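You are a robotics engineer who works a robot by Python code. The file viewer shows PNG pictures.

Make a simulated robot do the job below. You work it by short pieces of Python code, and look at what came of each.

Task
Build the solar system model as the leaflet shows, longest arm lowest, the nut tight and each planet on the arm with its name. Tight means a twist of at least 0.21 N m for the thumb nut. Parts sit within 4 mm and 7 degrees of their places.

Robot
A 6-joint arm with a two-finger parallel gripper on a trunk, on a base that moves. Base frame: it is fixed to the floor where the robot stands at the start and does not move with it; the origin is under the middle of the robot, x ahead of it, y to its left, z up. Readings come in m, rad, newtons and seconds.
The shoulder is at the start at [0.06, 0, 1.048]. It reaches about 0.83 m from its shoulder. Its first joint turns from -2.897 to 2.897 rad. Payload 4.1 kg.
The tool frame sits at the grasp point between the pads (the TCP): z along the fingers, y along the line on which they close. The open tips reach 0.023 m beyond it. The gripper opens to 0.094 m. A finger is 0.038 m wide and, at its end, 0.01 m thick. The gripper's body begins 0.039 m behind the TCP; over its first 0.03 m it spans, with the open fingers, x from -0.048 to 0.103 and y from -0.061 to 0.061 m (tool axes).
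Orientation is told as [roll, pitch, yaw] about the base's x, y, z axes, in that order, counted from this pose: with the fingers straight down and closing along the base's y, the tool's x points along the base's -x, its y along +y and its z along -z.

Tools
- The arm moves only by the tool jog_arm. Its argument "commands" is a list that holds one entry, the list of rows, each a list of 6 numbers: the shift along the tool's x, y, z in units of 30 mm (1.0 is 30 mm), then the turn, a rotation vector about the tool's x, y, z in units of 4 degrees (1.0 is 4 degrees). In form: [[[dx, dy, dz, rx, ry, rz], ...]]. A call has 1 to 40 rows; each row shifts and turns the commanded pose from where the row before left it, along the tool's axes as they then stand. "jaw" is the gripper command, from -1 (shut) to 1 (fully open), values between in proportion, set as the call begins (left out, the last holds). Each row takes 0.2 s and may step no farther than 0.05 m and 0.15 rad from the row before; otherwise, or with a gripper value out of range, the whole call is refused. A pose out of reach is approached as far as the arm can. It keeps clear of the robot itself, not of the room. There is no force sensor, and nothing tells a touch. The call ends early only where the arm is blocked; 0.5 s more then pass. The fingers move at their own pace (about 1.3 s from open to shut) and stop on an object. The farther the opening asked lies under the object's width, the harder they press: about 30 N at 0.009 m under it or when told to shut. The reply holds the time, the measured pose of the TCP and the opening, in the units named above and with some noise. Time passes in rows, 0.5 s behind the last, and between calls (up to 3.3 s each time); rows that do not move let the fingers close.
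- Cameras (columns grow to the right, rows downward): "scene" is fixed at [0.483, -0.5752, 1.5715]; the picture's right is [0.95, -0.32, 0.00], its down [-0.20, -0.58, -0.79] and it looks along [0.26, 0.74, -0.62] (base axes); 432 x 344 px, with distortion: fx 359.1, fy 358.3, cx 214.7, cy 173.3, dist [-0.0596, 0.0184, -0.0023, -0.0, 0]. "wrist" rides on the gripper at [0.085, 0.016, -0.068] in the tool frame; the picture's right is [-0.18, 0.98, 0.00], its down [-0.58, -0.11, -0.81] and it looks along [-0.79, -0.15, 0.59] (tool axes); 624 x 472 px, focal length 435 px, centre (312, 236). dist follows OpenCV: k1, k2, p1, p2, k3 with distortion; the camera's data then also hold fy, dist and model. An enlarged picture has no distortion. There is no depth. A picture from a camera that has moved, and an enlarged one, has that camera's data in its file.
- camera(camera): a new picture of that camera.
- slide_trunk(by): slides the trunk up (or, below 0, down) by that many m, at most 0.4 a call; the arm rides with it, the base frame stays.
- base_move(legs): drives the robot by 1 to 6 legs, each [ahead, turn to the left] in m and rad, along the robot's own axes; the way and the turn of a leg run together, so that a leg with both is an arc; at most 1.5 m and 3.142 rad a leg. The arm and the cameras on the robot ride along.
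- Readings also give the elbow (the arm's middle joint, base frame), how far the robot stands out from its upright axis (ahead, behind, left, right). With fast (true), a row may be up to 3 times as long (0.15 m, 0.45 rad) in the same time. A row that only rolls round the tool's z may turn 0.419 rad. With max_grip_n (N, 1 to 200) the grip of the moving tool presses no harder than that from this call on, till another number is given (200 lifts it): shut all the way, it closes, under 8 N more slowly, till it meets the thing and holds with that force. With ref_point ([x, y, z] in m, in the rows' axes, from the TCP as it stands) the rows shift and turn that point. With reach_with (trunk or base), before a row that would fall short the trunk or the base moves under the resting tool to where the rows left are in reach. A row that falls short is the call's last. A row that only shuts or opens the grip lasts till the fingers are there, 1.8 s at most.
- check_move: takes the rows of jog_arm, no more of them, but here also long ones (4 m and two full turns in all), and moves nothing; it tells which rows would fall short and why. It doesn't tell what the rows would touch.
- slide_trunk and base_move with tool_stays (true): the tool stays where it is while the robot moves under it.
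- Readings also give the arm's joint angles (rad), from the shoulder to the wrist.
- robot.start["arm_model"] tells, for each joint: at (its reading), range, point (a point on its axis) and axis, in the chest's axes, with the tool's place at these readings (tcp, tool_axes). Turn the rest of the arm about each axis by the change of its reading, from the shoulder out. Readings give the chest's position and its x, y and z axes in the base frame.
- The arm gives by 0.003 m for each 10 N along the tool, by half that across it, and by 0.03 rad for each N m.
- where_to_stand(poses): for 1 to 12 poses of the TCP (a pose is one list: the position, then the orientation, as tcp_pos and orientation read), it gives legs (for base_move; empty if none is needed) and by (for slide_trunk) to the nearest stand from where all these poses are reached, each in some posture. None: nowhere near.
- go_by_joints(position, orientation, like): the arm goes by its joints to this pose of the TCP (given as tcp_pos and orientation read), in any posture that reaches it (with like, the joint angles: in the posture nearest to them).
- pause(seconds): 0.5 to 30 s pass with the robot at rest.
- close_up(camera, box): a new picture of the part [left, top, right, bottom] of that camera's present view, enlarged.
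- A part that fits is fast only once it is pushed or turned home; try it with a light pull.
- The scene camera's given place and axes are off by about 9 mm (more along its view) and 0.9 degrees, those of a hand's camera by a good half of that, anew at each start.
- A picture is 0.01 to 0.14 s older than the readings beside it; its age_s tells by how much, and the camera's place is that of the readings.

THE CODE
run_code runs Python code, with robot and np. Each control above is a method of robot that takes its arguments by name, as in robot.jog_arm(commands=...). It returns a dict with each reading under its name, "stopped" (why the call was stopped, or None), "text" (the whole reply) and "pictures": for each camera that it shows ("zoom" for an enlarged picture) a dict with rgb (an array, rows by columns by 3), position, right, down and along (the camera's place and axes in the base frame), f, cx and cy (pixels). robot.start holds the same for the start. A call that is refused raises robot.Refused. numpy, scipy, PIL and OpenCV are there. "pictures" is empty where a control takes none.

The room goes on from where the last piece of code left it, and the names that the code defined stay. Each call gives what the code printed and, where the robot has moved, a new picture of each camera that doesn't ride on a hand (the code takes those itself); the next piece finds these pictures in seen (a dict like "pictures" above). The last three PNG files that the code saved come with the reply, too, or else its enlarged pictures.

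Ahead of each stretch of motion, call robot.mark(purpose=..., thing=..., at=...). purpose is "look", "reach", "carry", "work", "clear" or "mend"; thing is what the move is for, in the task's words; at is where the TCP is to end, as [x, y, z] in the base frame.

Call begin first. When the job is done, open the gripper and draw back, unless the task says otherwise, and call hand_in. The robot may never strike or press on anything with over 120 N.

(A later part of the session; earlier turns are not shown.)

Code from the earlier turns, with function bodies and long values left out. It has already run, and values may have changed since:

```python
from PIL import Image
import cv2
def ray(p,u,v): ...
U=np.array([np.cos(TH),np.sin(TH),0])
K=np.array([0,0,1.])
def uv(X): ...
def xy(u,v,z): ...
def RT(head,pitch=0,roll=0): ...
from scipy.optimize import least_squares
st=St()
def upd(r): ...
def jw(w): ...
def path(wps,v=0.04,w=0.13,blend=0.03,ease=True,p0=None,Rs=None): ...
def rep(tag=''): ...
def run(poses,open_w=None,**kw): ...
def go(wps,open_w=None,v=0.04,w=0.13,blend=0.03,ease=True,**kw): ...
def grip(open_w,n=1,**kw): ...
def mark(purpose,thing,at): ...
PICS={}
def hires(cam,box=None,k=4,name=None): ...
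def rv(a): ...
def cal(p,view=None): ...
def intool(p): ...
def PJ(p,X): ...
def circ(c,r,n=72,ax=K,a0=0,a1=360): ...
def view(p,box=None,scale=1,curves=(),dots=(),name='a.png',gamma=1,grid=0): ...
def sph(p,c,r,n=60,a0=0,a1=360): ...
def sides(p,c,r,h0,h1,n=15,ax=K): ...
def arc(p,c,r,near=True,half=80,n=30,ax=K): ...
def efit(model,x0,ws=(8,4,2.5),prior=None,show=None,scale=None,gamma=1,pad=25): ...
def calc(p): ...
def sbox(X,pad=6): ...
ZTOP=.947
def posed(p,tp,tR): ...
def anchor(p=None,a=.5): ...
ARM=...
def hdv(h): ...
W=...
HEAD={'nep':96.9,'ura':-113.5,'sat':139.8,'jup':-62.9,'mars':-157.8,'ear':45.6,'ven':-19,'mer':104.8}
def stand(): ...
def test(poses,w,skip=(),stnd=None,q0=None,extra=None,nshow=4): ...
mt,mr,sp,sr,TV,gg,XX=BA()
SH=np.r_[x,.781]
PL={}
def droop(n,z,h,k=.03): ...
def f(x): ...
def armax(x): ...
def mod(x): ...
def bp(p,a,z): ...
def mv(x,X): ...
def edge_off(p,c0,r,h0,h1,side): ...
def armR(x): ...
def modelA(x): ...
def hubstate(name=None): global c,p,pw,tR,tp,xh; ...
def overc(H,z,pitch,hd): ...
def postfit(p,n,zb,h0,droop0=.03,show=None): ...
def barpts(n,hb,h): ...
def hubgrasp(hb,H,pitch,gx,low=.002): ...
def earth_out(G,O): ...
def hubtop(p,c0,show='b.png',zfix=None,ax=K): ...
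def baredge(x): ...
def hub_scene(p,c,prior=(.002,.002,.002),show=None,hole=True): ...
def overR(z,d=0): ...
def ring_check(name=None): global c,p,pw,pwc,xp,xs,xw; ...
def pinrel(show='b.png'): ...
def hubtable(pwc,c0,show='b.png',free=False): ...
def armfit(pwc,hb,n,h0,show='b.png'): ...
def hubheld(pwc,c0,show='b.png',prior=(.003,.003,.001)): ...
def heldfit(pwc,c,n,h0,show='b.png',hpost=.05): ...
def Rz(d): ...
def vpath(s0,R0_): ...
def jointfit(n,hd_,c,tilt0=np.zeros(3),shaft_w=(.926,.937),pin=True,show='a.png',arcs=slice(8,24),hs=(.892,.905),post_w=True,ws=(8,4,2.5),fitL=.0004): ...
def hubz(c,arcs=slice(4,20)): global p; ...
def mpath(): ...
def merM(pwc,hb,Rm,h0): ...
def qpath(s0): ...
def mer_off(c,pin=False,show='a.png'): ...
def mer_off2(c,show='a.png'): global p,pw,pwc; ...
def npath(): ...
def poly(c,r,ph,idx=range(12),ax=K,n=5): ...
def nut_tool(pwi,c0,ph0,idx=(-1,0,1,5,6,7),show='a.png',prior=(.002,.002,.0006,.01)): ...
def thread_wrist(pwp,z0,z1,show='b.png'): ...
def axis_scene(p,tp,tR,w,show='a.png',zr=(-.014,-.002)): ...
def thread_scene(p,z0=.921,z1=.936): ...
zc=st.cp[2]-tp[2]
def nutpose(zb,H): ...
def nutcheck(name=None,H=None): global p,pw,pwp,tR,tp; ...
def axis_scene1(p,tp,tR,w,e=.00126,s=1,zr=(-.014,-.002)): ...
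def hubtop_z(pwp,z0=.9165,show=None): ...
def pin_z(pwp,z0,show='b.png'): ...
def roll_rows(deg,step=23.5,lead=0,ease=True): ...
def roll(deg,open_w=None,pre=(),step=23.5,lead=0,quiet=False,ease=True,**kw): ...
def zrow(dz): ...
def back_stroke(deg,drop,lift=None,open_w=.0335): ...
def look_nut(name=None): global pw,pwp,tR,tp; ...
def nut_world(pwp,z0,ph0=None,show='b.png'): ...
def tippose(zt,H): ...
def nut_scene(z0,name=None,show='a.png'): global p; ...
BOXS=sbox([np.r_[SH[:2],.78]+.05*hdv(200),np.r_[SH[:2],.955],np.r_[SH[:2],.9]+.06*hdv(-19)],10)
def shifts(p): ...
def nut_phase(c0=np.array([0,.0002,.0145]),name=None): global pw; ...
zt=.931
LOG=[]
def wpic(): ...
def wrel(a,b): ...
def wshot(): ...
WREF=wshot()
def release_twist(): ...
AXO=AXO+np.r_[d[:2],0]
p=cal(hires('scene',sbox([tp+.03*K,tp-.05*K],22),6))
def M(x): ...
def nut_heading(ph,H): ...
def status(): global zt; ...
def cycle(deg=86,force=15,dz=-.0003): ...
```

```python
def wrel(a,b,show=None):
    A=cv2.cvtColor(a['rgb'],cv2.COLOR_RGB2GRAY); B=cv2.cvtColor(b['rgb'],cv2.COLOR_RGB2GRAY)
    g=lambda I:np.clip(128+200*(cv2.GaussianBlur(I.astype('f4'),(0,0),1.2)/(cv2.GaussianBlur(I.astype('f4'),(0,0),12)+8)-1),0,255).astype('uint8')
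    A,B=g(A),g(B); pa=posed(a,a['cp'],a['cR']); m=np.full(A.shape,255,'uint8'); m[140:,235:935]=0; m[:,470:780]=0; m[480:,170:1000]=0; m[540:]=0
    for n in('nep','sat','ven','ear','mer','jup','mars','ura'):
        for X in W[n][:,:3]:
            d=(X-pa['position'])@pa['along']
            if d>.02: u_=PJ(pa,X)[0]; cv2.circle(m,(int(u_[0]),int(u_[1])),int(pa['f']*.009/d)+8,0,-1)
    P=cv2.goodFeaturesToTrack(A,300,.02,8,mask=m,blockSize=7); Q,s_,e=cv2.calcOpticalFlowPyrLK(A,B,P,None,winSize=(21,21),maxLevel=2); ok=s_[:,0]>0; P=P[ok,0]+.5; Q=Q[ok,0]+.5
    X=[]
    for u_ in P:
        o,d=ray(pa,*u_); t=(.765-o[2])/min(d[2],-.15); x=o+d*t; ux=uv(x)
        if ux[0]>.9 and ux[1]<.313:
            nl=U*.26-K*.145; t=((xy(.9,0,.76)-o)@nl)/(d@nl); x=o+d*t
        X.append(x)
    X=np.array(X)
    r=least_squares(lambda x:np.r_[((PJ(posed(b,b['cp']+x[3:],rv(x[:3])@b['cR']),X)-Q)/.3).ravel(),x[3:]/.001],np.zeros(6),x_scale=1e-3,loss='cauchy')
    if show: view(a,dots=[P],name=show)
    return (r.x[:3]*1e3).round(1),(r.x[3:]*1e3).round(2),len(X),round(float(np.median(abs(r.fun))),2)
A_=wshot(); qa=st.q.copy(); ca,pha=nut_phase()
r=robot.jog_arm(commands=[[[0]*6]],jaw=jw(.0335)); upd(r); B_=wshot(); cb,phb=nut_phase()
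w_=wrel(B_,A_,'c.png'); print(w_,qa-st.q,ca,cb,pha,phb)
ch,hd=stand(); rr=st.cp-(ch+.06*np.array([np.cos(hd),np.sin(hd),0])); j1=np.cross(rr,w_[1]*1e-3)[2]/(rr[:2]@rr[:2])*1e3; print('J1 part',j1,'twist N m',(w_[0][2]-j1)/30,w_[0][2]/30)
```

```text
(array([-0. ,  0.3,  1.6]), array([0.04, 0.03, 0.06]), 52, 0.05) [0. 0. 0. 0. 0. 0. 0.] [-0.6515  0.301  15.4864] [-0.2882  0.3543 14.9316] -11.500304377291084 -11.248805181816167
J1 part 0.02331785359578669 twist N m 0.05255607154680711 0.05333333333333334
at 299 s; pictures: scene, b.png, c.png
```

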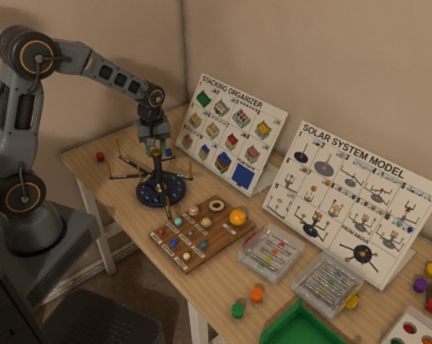

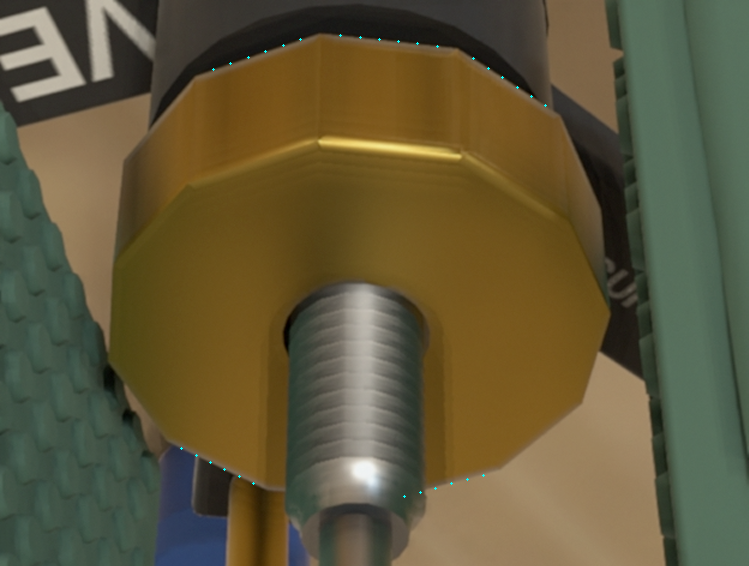

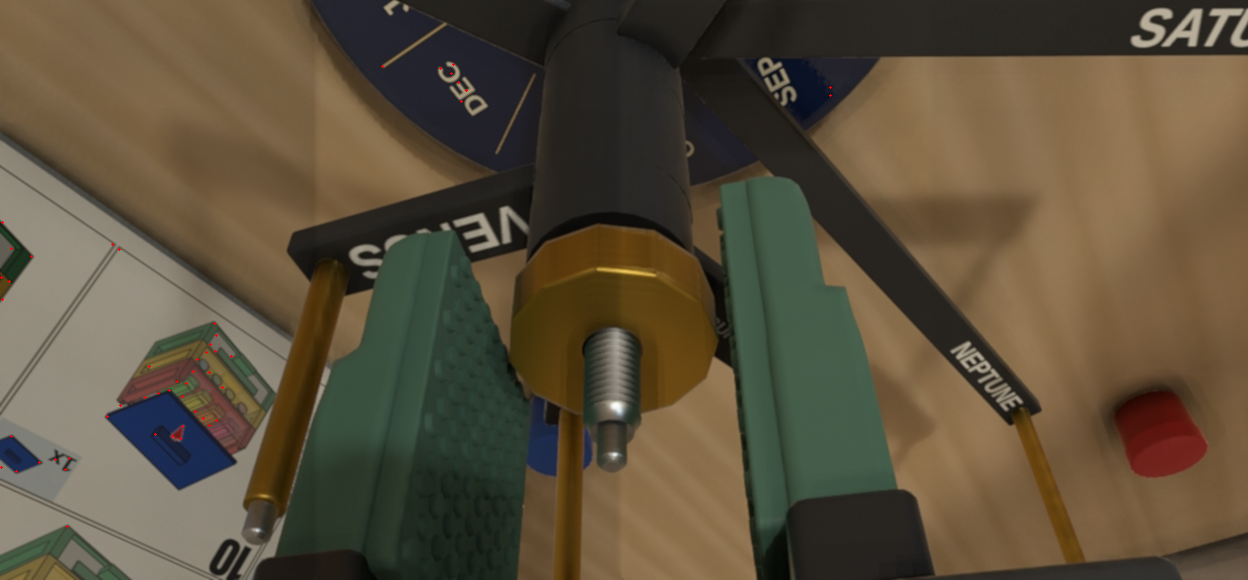

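```python
print('lag vs free ref',wrel(WREF,A_))
h0_=nut_heading(phb,st.H)
roll(-30,quiet=True,step=16)
r=robot.jog_arm(commands=[[[0]*6]+roll_rows(24,8)],jaw=-1,max_grip_n=20); upd(r); st.H-=24; st.cR=RT(st.H); rep()
c_,ph=nut_phase(); print(c_,ph,'nut heading',h0_,'->',nut_heading(ph,st.H))
zt,zh=nut_scene(zt); print(zt,zh,shifts(cal(hires('scene',BOXS,6))))
```

```text
lag vs free ref (array([ 2.2,  4. , 20.2]), array([ 0.16, -1.07,  0.3 ]), 46, 0.19)
 t 302.1 uv [0.697  0.1175 0.9426] err mm [-0.9 -1.4  1.9] mrad [ 2.1 -1.9 13.3] open 0.0286 q [ 0.401  0.305  0.     1.979  0.002  0.855 -1.176] stop None
[ 0.1091  0.2659 15.718 ] 4.0202029571652425 nut heading -14.75119481818382 -> 5.979797042834775
0.9263679081030853 0.9125709212518702 {'mer': (-2.9, -2.1, 0.92), 'ven': (-3.7, -0.7, 0.99), 'mars': (-0.1, 1.6, 0.91), 'dial': (-0.0, -0.0, 1.0)}
at 302 s; pictures: scene, b.png, a.png
```

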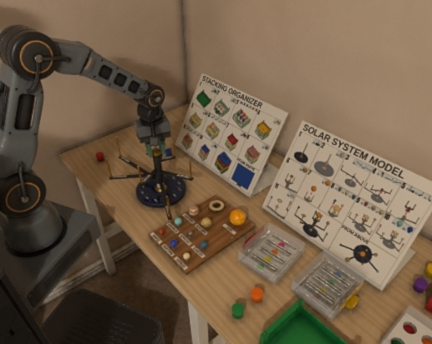

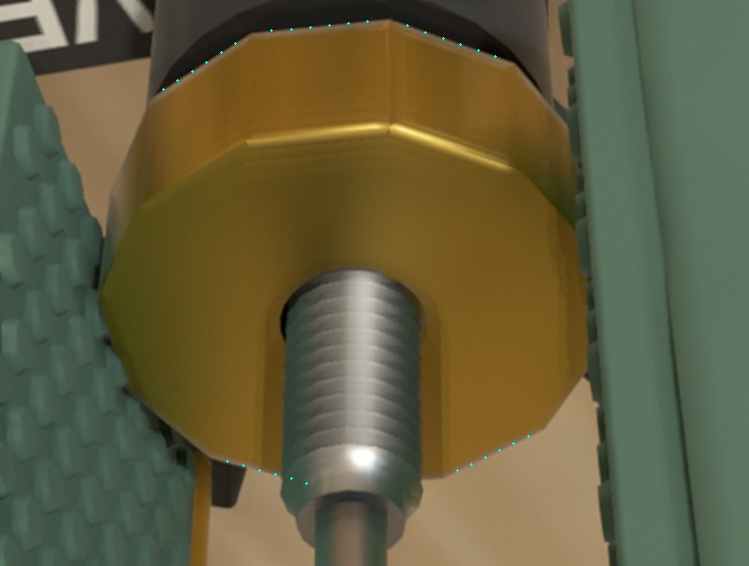

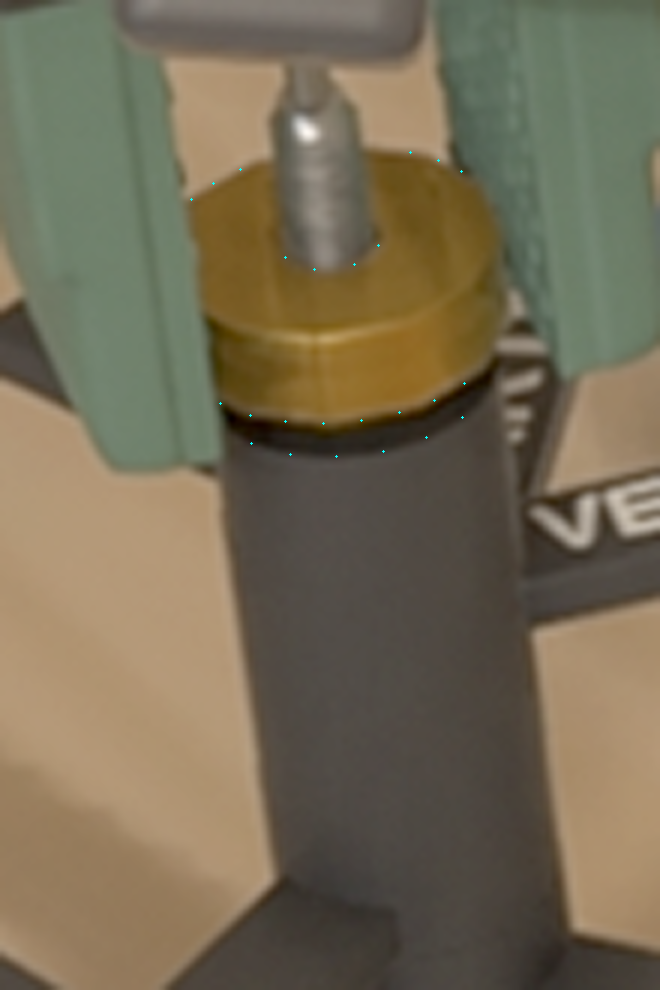

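```python
C_=wshot()
def warp_to(b,a):
    "turn picture b (by pure rotation) so that it looks like a; returns a picture with the matching camera"
    pa,pb=posed(a,a['cp'],a['cR']),posed(b,b['cp'],b['cR'])
    src=np.array([[100,50],[1100,50],[1100,500],[100,500]],'f4'); X=[]
    for u_ in src: o,d=ray(pa,*u_); X.append(o+d*(.765-o[2])/d[2])
    return cv2.getPerspectiveTransform(src,PJ(pb,np.array(X)).astype('f4'))
Hm_=warp_to(C_,WREF); Cw=cv2.warpPerspective(C_['rgb'],Hm_,WREF['rgb'].shape[1::-1],flags=cv2.WARP_INVERSE_MAP|cv2.INTER_LINEAR)
C2=dict(WREF); C2['rgb']=Cw
print('lag now',wrel(WREF,C2)); print('lag before release',wrel(WREF,A_)[0],'after',wrel(WREF,B_)[0])
print([(round(a[1],4),a[4]) for a in LOG])
```

```text
lag now (array([20.7, 19.4, 20.4]), array([ 3.51, -4.65,  3.06]), 48, 0.89)
lag before release [ 2.2  4.  20.2] after [ 2.4  3.8 18.5]
[(np.float64(0.9307), np.float64(-1.052)), (np.float64(0.9304), np.float64(-1.058)), (np.float64(0.9301), np.float64(-1.061)), (np.float64(0.9298), np.float64(-1.066)), (np.float64(0.9295), np.float64(-1.059)), (np.float64(0.9292), np.float64(-1.063)), (np.float64(0.9289), np.float64(-1.061)), (np.float64(0.9285), np.float64(-1.068)), (np.float64(0.9282), np.float64(-1.072)), (np.float64(0.9279), np.float64(-1.061)), (np.float64(0.9276), np.float64(-1.068)), (np.float64(0.9273), np.float64(-1.059)), (np.float64(0.927), np.float64(-1.066)), (np.float64(0.9267), np.float64(-1.07)), (np.float64(0.9264), np.float64(-1.077))]
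at 302 s; pictures: 1137_zoom.png, 1138_zoom.png, 1139_zoom.png
```

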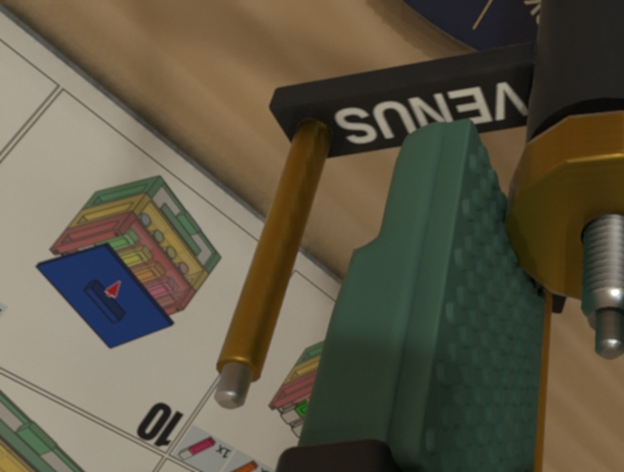

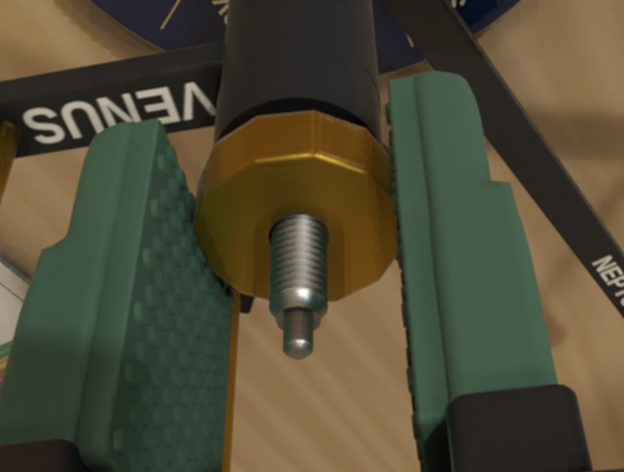

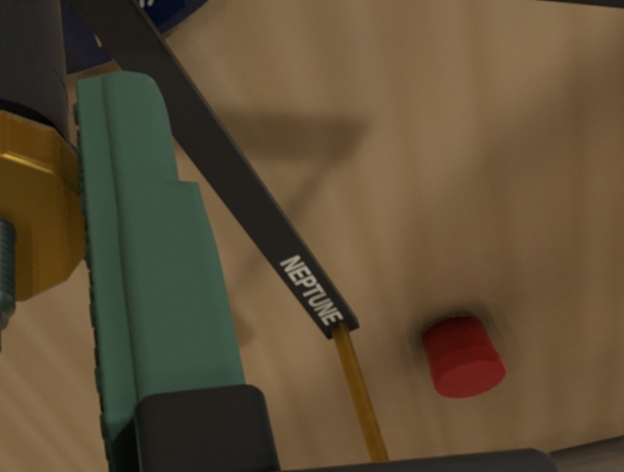

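```python
h1_=nut_heading(ph,st.H)
r=robot.jog_arm(commands=[[[0]*6]+roll_rows(10,4)],jaw=-1,max_grip_n=200); upd(r); st.H-=10; st.cR=RT(st.H); rep()
c_,ph=nut_phase(); print(c_,ph,'nut heading',h1_,'->',nut_heading(ph,st.H))
zt,zh=nut_scene(zt); print(zt,zh,shifts(cal(hires('scene',BOXS,6))))
```

```text
t 303.4 uv [0.6952 0.1172 0.9424] err mm [-2.7 -1.7  1.7] mrad [ 0.9 -1.1 17.8] open 0.0271 q [ 0.403  0.304  0.     1.981  0.     0.853 -1.009] stop None
[-0.4506  0.2877 15.5495] -6.188779898771713 nut heading 5.979797042834775 -> 6.188779898771713
0.9263958002545084 0.9126042619163475 {'mer': (-3.0, -2.0, 0.92), 'ven': (-3.1, -1.1, 0.99), 'mars': (-0.1, 1.6, 0.9), 'dial': (-0.0, -0.0, 1.0)}
at 303 s; pictures: scene, b.png, a.png
```

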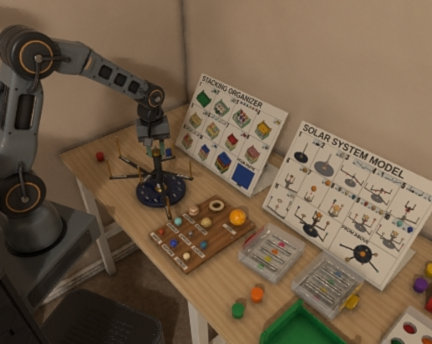

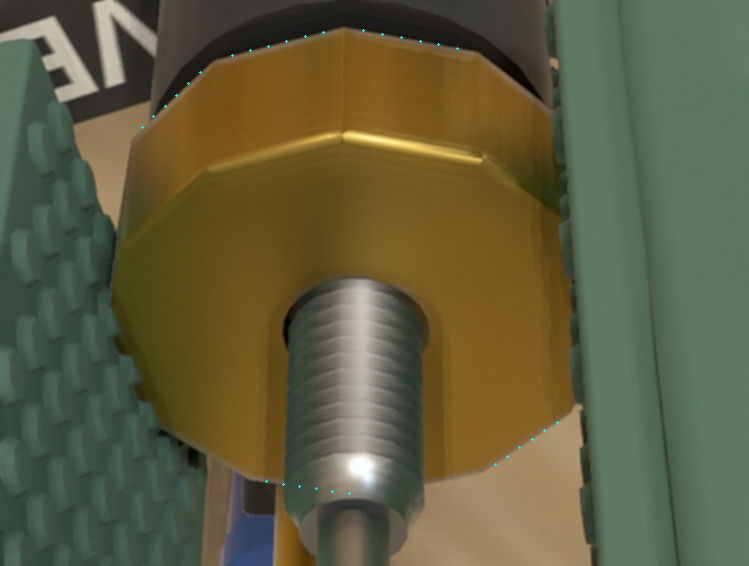

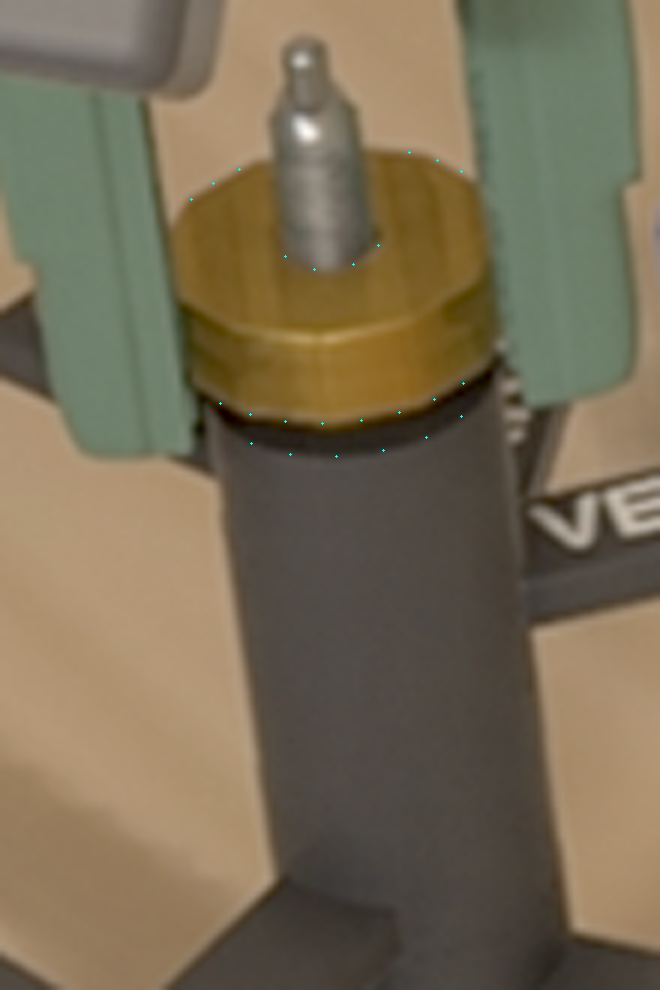

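```python
ORDER=['nep','ura','sat','jup','mars','ear','ven','mer']; HB={n:.801+.01395*i for i,n in enumerate(ORDER)}
HN=dict(HEAD); HN.update(mars=-158.4,ven=-20,mer=104)
for n in ORDER: W[n]=droop(n,HB[n],HN[n],0)
W['nut']=np.vstack([np.c_[circ(np.r_[SH[:2],z],.012,20),np.full(20,.003)] for z in(.9204,.9234)])
for k,v in PL.items(): print(k,uv(v[:3]),round(v[3],4))
st.cp=st.cp-zc*K+(np.r_[SH[:2],0]-AXO); print(uv(st.cp),stand())
cS=PL['sun'][:3]; rS=PL['sun'][3]
def ballgrasp(c,H,pitch=0,gx=0,gz=.016): Rm=RT(H,pitch); return c-Rm@[gx,0,gz],Rm
GS=ballgrasp(cS,-30,0,0,.013); preS=(GS[0]+.05*K,GS[1])
wps=[(st.cp+.035*K,st.cR),(st.cp+.06*K+.006*hdv(-80),RT(55)),(xy(.735,-.04,.995),RT(10)),(xy(.772,-.16,.93),RT(-28)),preS]
q1=test(path(wps,.008,.04,.03),.034,skip=('nut',),nshow=5)
test(path(wps[1:],.008,.04,.03,p0=wps[0][0]),.062,nshow=5)
test(path([GS],.008,.04,.03,p0=preS[0],Rs=preS[1]),.062,skip=('p_sun',),q0=q1,nshow=5)
```

```text
mars [ 0.5804 -0.0558  0.7832] 0.0073
nep [ 0.58   -0.1157  0.7858] 0.0104
ura [ 0.6405 -0.0562  0.7864] 0.011
mer [ 0.64   -0.1162  0.7825] 0.0069
jup [ 0.7006 -0.0566  0.7914] 0.016
sat [ 0.7001 -0.1167  0.7888] 0.0127
ven [ 0.5794 -0.1759  0.7845] 0.0089
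ear [ 0.6397 -0.1763  0.7845] 0.0095
sun [ 0.7747 -0.1726  0.7994] 0.024
[0.6972 0.1183 0.9416] (array([0.1927, 0.1523, 1.0267]), 0.852)
n 56 ikerr 0.0000 qend [0.96 0.85 0.   1.34 0.   0.95 0.02] min|q6| 0.86 q4 1.34..1.97 maxstep 0.03 [(1.2, 'mer', 'finger', 0), (11.8, 'shaft', 'finger', 0), (18.2, 'ven', 'finger', 0), (19.5, 'p_sun', 'finger', 55), (38.2, 'ear', 'finger', 0)]
n 51 ikerr 0.0000 qend [0.96 0.85 0.   1.34 0.   0.95 0.02] min|q6| 0.95 q4 1.34..1.93 maxstep 0.03 [(6.7, 'mer', 'finger', 0), (14.0, 'ven', 'finger', 0), (26.6, 'p_sun', 'finger', 50), (29.3, 'shaft', 'finger', 0), (35.7, 'nut', 'finger', 0)]
n 8 ikerr 0.0000 qend [0.96 0.94 0.   1.34 0.   0.86 0.02] min|q6| 0.86 q4 1.34..1.34 maxstep 0.02 [(42.1, 'ring', 'finger', 7), (59.8, 'p_sat', 'finger', 7), (73.2, 'p_jup', 'cam', 7), (77.2, 'ura', 'cam', 5), (89.6, 'p_ear', 'finger', 7)]
at 303 s; pictures: none, as the robot has not moved
```

```python
mark('clear','thumb nut',st.cp+.045*K)
c0,R_=st.cp.copy(),st.cR.copy()
run([(c0,R_),(c0+.008*K,R_),(c0+.025*K,R_),(c0+.047*K,R_)],.0335)
mark('reach','Sun',GS[0])
go([(st.cp+.014*K+.008*hdv(-80),RT(52)),(xy(.735,-.04,.995),RT(10)),(xy(.772,-.16,.93),RT(-28)),preS],.062,v=.04,w=.13,blend=.03)
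pw=hires('wrist',[0,0,624,300],2,'w80'); anchor(pw,.5); pwc=calc(pw)
view(pwc,curves=[sph(pwc,cS,rS)],name='b.png',gamma=.8)
pa=cal(hires('scene',sbox([np.r_[SH[:2],.78],np.r_[SH[:2],.97]]+[W[n][-1,:3]+.01*K for n in ORDER]+[W[n][-1,:3]-.1*K for n in ORDER],8),6,'s80')); view(pa,scale=1.6,gamma=.7,curves=[W[n][-30:,:3] for n in ORDER])
```

```text
t 305.1 uv [0.6957 0.1175 0.9878] err mm [-1.5 -0.8 -0.8] mrad [ 0.9 -1.1 15.8] open 0.033 q [ 0.401  0.223  0.     1.937  0.     0.979 -1.004] stop None
 t 308.8 uv [ 0.7764 -0.1718  0.8635] err mm [1.7 0.7 1.1] mrad [-1.1 -0.9 16.6] open 0.0622 q [ 0.96   0.853  0.     1.332 -0.003  0.958  0.01 ] stop None
at 309 s; pictures: scene, b.png, a.png
```

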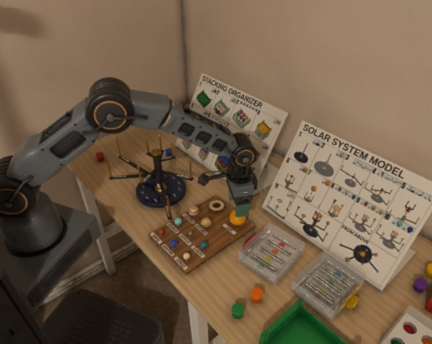

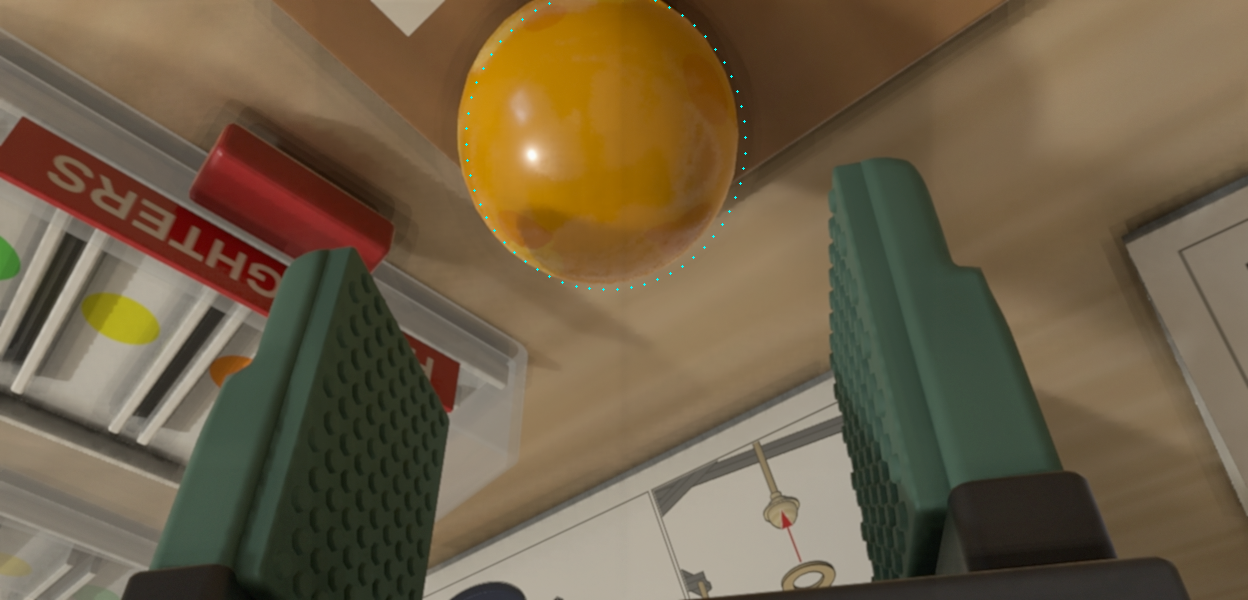

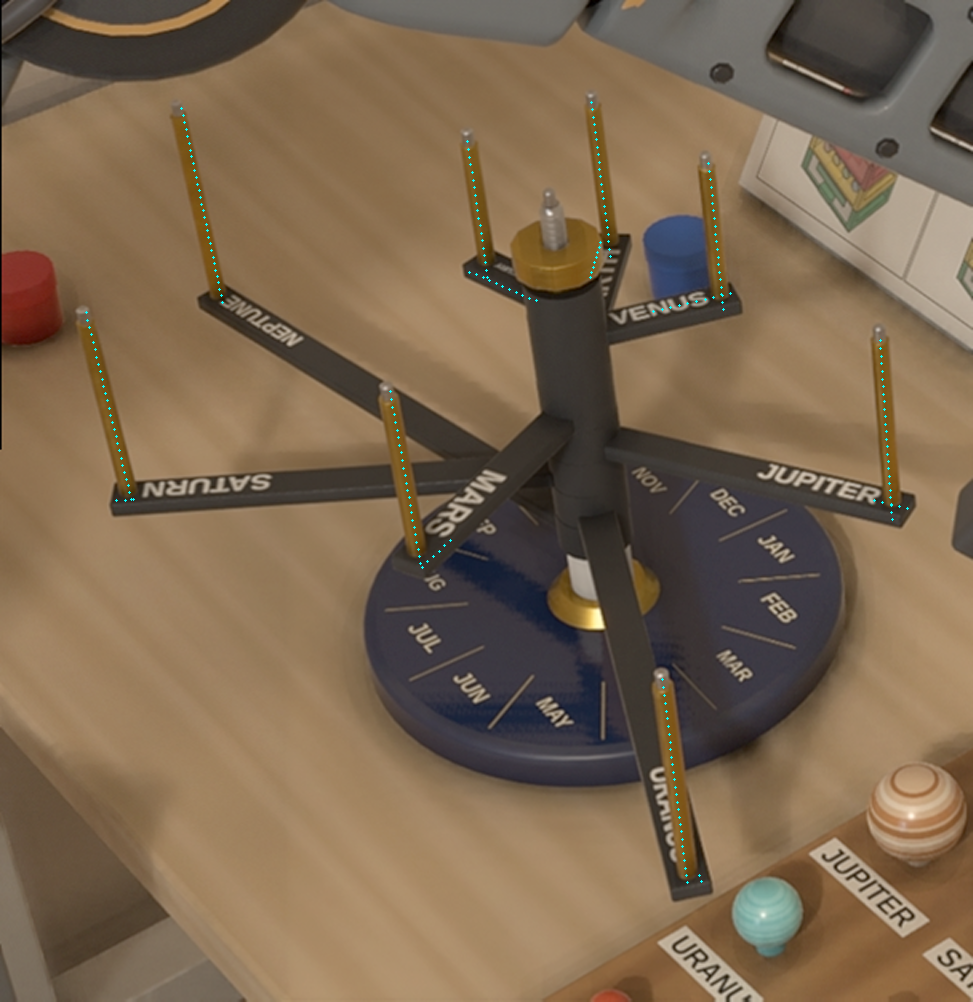

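```python
def tipfit(p,n,h0,show=None):
    L_,H_=ARM[n]
    def M(x):
        pb=np.r_[x[:2],HB[n]]
        return [(p,s_) for s_ in sides(p,pb,x[3],.012,H_-.009,25)]+[(p,arc(p,pb+(x[2]-.0004)*K,.0016,False,50,8)),(p,arc(p,pb+.005*K,.003,True,60,8))]+[(p,s_) for s_ in sides(p,pb+x[2]*K,.002,-.004,-.0015,4)]
    c=SH+hdv(h0)*L_
    x=efit(M,[c[0],c[1],H_,.0029],ws=(5,3,2),prior=(.003,.003,.002,.0002),show=show); d=uv(np.r_[x[:2],0]-SH)
    return np.r_[x[:2],HB[n]+x[2]],np.degrees(np.arctan2(d[1],d[0])),np.hypot(*d[:2]),x[2]
TIP={}
for n in ORDER:
    t,h_,L_,H_=tipfit(pa,n,HN[n]); TIP[n]=t; print(n,uv(t),'heading %.1f (leaflet %.1f)'%(h_,HEAD[n]),'L %.4f (%.4f)'%(L_,ARM[n][0]),'h %.4f (%.4f)'%(H_,ARM[n][1]),round(efit.med,2))
anchor(pw,1.); pwc=calc(pw)
ps=cal(hires('scene',sbox([cS,cS+.07*K],22),6))
xs=efit(lambda x:[(ps,sph(ps,x[:3],x[3],40,60,160)),(ps,sph(ps,x[:3],x[3],40,200,300))],np.r_[cS,rS],ws=(5,3,2),prior=(.002,.002,.0003,.001),show='a.png'); print(uv(xs[:3]),xs[3])
xw=efit(lambda x:[(pwc,sph(pwc,x,xs[3],60,-130,130))],cS,ws=(14,7,3),prior=(.003,.003,.001),show='b.png'); print(uv(xw))
```

```text
nep [0.6687 0.3296 0.8918] heading 97.7 (leaflet 96.9) L 0.2132 (0.2158) h 0.0908 (0.0907) 0.34
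ura [ 0.6144 -0.054   0.9021] heading -115.7 (leaflet -115.7) L 0.1912 (0.1907) h 0.0872 (0.0863) 0.29
sat [0.5717 0.2114 0.9107] heading 143.4 (leaflet 143.0) L 0.1563 (0.1560) h 0.0818 (0.0823) 0.24
jup [0.7524 0.0177 0.9167] heading -61.2 (leaflet -62.9) L 0.1148 (0.1165) h 0.0739 (0.0770) 0.24
mars [0.6129 0.0861 0.9258] heading -159.1 (leaflet -157.8) L 0.0902 (0.0905) h 0.0690 (0.0727) 0.34
ear [0.7478 0.1695 0.9364] heading 45.3 (leaflet 45.6) L 0.0720 (0.0722) h 0.0657 (0.0673) 0.17
ven [0.7478 0.1023 0.9439] heading -17.6 (leaflet -19.0) L 0.0530 (0.0535) h 0.0592 (0.0623) 0.2
mer [0.6904 0.1547 0.9531] heading 100.6 (leaflet 104.8) L 0.0370 (0.0350) h 0.0544 (0.0575) 0.11
[ 0.7749 -0.1724  0.7994] 0.02394702322918207
[ 0.7739 -0.1724  0.7993]
at 309 s; pictures: a.png, b.png
```

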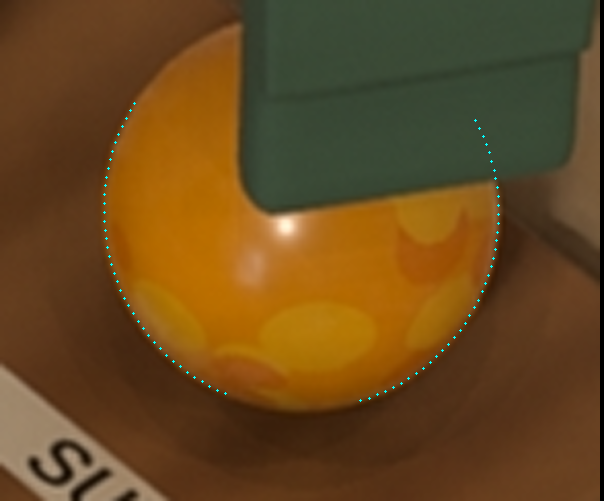

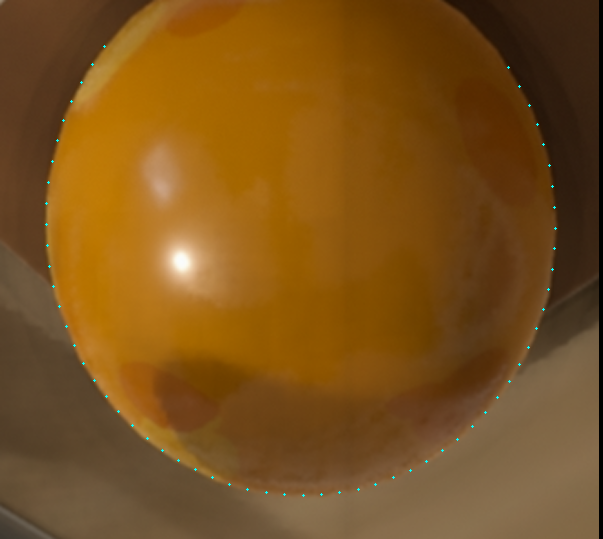

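```python
rS=xs[3]
GS=ballgrasp(xw,-30,0,0,.013)
mark('reach','Sun',GS[0])
go([(GS[0]+.02*K,GS[1]),GS],v=.015,blend=.01)
def ball_tool(c0,r,arcs=((-60,60),(130,230)),name=None,show='b.png',prior=(.002,.002,.002),k=3):
    global pw
    pi0=intool(dict(f=434.8,cx=312,cy=236)); q=PJ(pi0,c0)[0]; rr=434.8*r/np.linalg.norm(c0-mt)+14
    pw=hires('wrist',[q[0]-rr,q[1]-rr,q[0]+rr,q[1]+rr],k,name); pi_=intool(pw); pi_['up']=-K
    return efit(lambda x:[(pi_,sph(pi_,x,r,30,*a)) for a in arcs],c0,ws=(20,10,5,3),prior=prior,show=show,gamma=.8)
ct=ball_tool(np.array([0,0,.013]),rS,arcs=((-90,90),(100,260))); print(ct*1e3)
```

```text
t 310.1 uv [ 0.7759 -0.174   0.8118] err mm [ 2.  -1.6 -0.5] mrad [-1.6  3.2  2.6] open 0.0622 q [ 0.963  0.942  0.     1.333 -0.003  0.866  0.021] stop None
[ 0.3302  0.0421 12.9434]
at 310 s; pictures: scene, b.png
```

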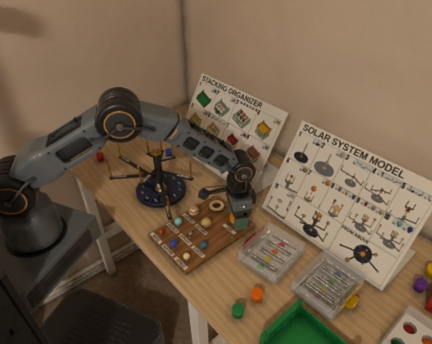

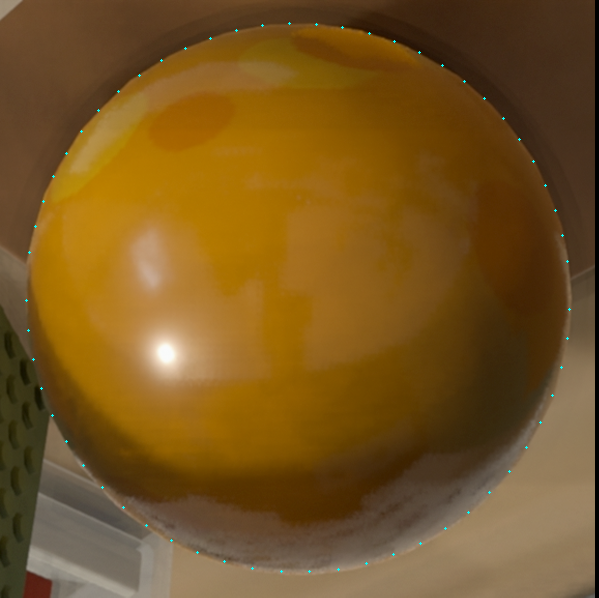

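```python
grip(0.,1,max_grip_n=200)
ct0=ball_tool(ct,rS,arcs=((-60,60),(130,230)),name='w81',show=None); print(ct0*1e3)
hold=ct0.copy()
mark('carry','Sun',np.r_[SH[:2],.9416+.028+.013])
go([(st.cp+.025*K,st.cR)],v=.008,blend=0)
ct=ball_tool(ct0,rS,arcs=((-60,60),(130,230)),name='w82',show=None); print(ct*1e3)
Image.fromarray(np.hstack([view(PICS['w81'],name=None),view(PICS['w82'],name=None)])).save('b.png')
ps=cal(hires('scene',sbox([cS-.03*K,cS+.07*K],22),6)); view(ps,scale=2.5,gamma=.8)
```

```text
t 311.3 uv [ 0.776  -0.1741  0.8117] err mm [ 2.1 -1.7 -0.6] mrad [-1.7  2.3 -5.4] open 0.0459 q [ 0.963  0.944  0.     1.333 -0.003  0.866  0.028] stop None
[ 0.4348  0.2392 12.7577]
 t 312.7 uv [ 0.7752 -0.1733  0.8379] err mm [ 1.3 -0.9  0.6] mrad [-2.   0.3 -5.4] open 0.0459 q [ 0.963  0.894  0.     1.339 -0.003  0.909  0.026] stop None
[ 0.6712  0.3088 12.325 ]
Traceback (most recent call last):
  File "code197", line 8, in <module>
    Image.fromarray(np.hstack([view(PICS['w81'],name=None),view(PICS['w82'],name=None)])).save('b.png')
                    ~~~~~~~~~^^^^^^^^^^^^^^^^^^^^^^^^^^^^^^^^^^^^^^^^^^^^^^^^^^^^^^^^^^^
ValueError: all the input array dimensions except for the concatenation axis must match exactly, but along dimension 0, the array at index 0 has size 594 and the array at index 1 has size 595
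at 313 s; pictures: scene, 1168_zoom.png, 1170_zoom.png, 1171_zoom.png
```

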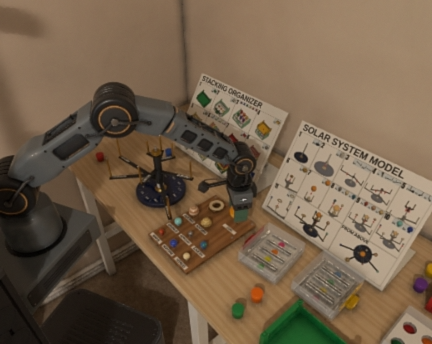

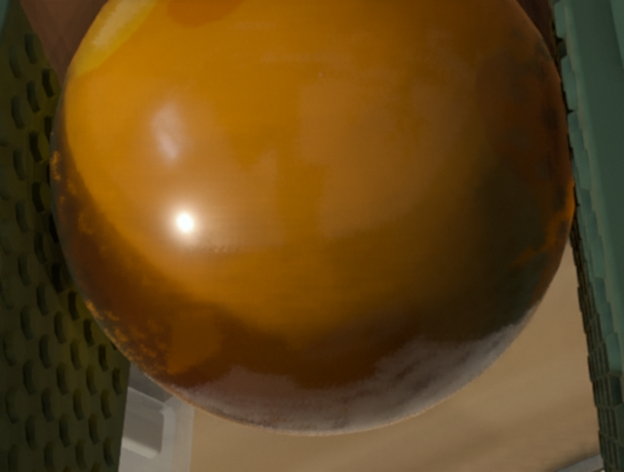

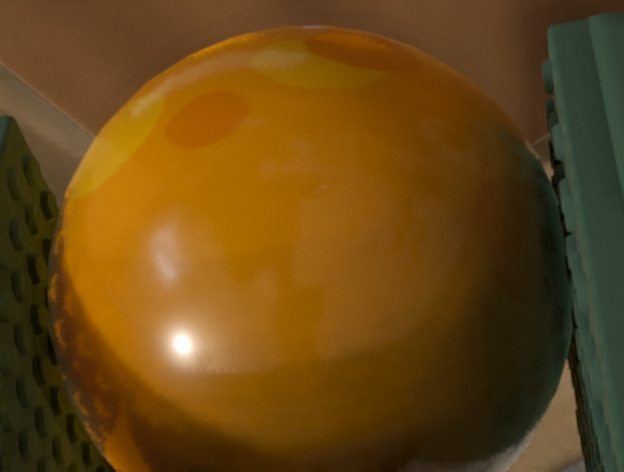

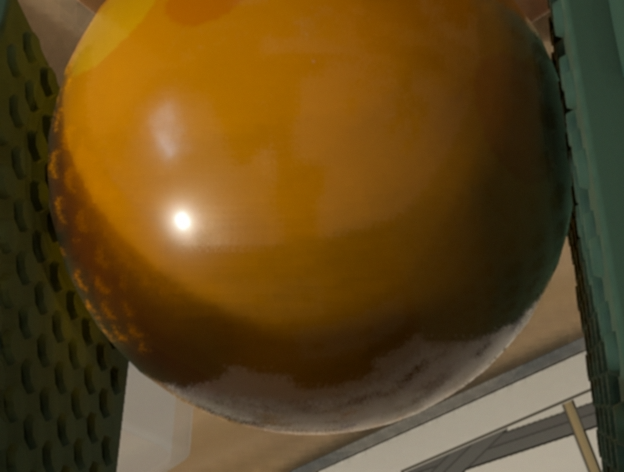

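```python
def side(*ims,name='b.png'):
    h=max(i.shape[0] for i in ims); Image.fromarray(np.hstack([np.pad(i,((0,h-i.shape[0]),(0,4),(0,0))) for i in ims])).save(name)
side(view(PICS['w81'],name=None,gamma=.8),view(PICS['w82'],name=None,gamma=.8))
ps=cal(hires('scene',sbox([cS-.03*K,cS+.07*K],22),6)); view(ps,scale=2.5,gamma=.8)
```

```text
at 313 s; pictures: b.png, a.png
```

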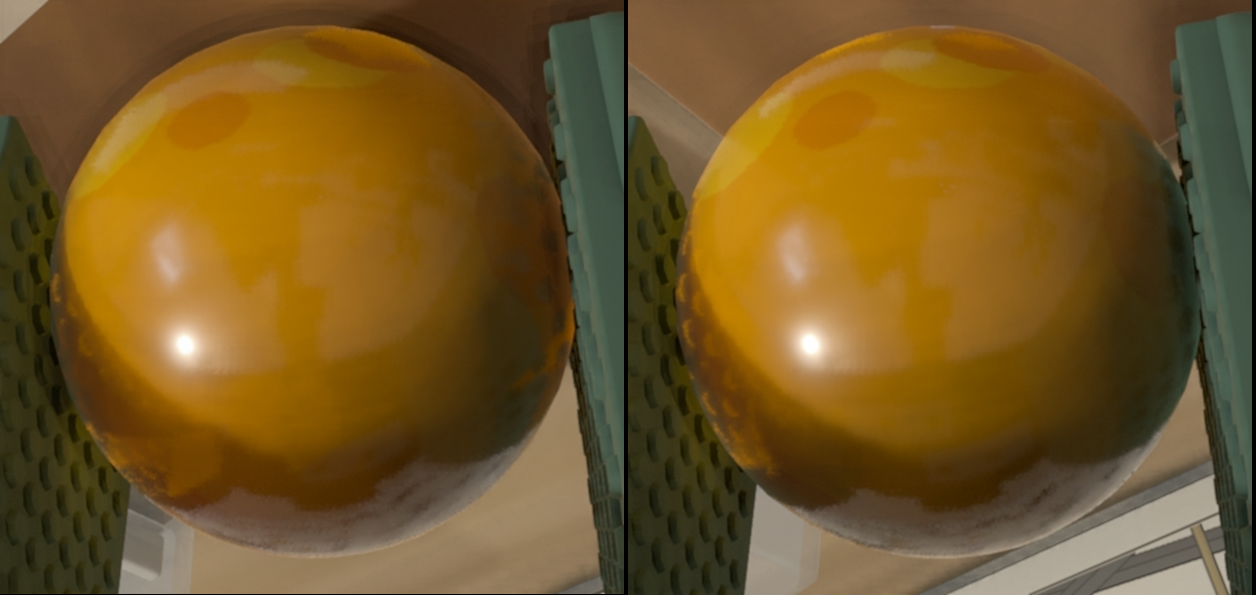

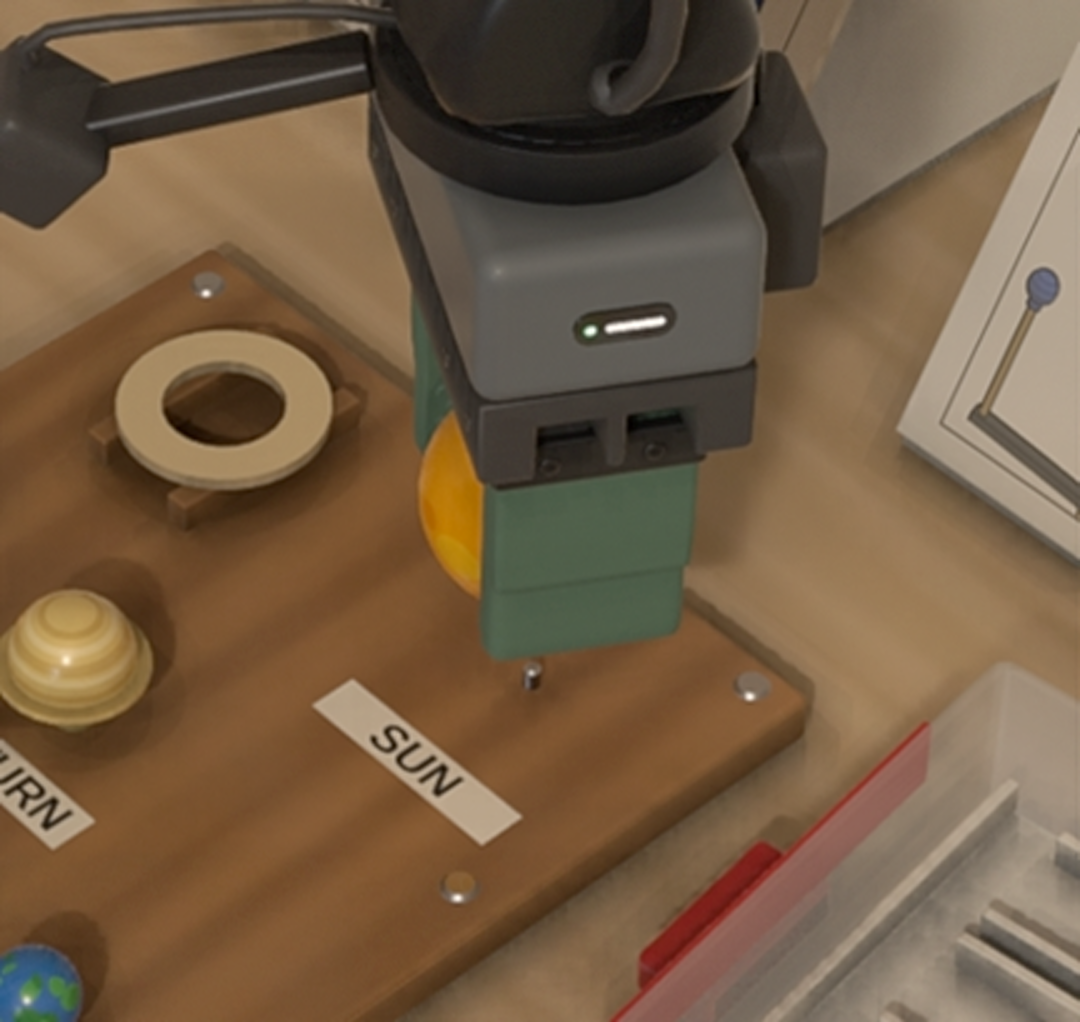

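```python
hold=(ct+ct0)/2
def ballover(X,H,pitch=0): Rm=RT(H,pitch); return np.array(X)-Rm@hold,Rm
def ballpts(r): return np.array([[*hold,r],[*(hold+st.cR.T@(-K*r)),.0045]])
ex=ballpts(rS); W['p_sun']=np.array([[9,9,9,.024]])
O=ballover(np.r_[SH[:2],ZTOP+.007+.028],-30)
wps=[(xy(.765,-.14,.93),RT(-30)),(xy(.725,.0,1.012),RT(-30)),(O[0]+.012*K+.012*hdv(-80),O[1]),O]
test(path(wps,.008,.04,.03),.046,extra=ex,nshow=4)
go(wps,v=.04,blend=.03)
def hover_pics(c,r,name=None,wb=None):
    global pw,pwc,p
    pw=hires('wrist',wb or [200,0,420,270],3,name); pwc=calc(pw)
    p=cal(hires('scene',sbox([c+(r+.03)*K,c-(r+.05)*K],24),6,name and 's'+name[1:]))
    view(pwc,scale=1.2,gamma=.8,name='b.png',curves=[sph(pwc,c,r,30)]); view(p,scale=2.5,gamma=.7,name='a.png',curves=[sph(p,c,r,24)])
c=st.cp+st.cR@hold; hover_pics(c,rS,'w83')
```

```text
n 51 ikerr 0.0000 qend [0.4  0.23 0.   1.92 0.   1.   0.58] min|q6| 0.91 q4 1.35..1.92 maxstep 0.02 [(-12.9, 'shaft', 'held', 50), (8.4, 'mer', 'held', 50), (9.7, 'nut', 'held', 50), (24.6, 'ven', 'held', 45)]
 t 315.6 uv [0.6989 0.1169 0.9962] err mm [ 1.3 -0.9  1.7] mrad [-3.7  2.5 -5.4] open 0.0459 q [ 0.405  0.225  0.     1.908 -0.002  1.011  0.585] stop None
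at 316 s; pictures: scene, b.png, a.png
```

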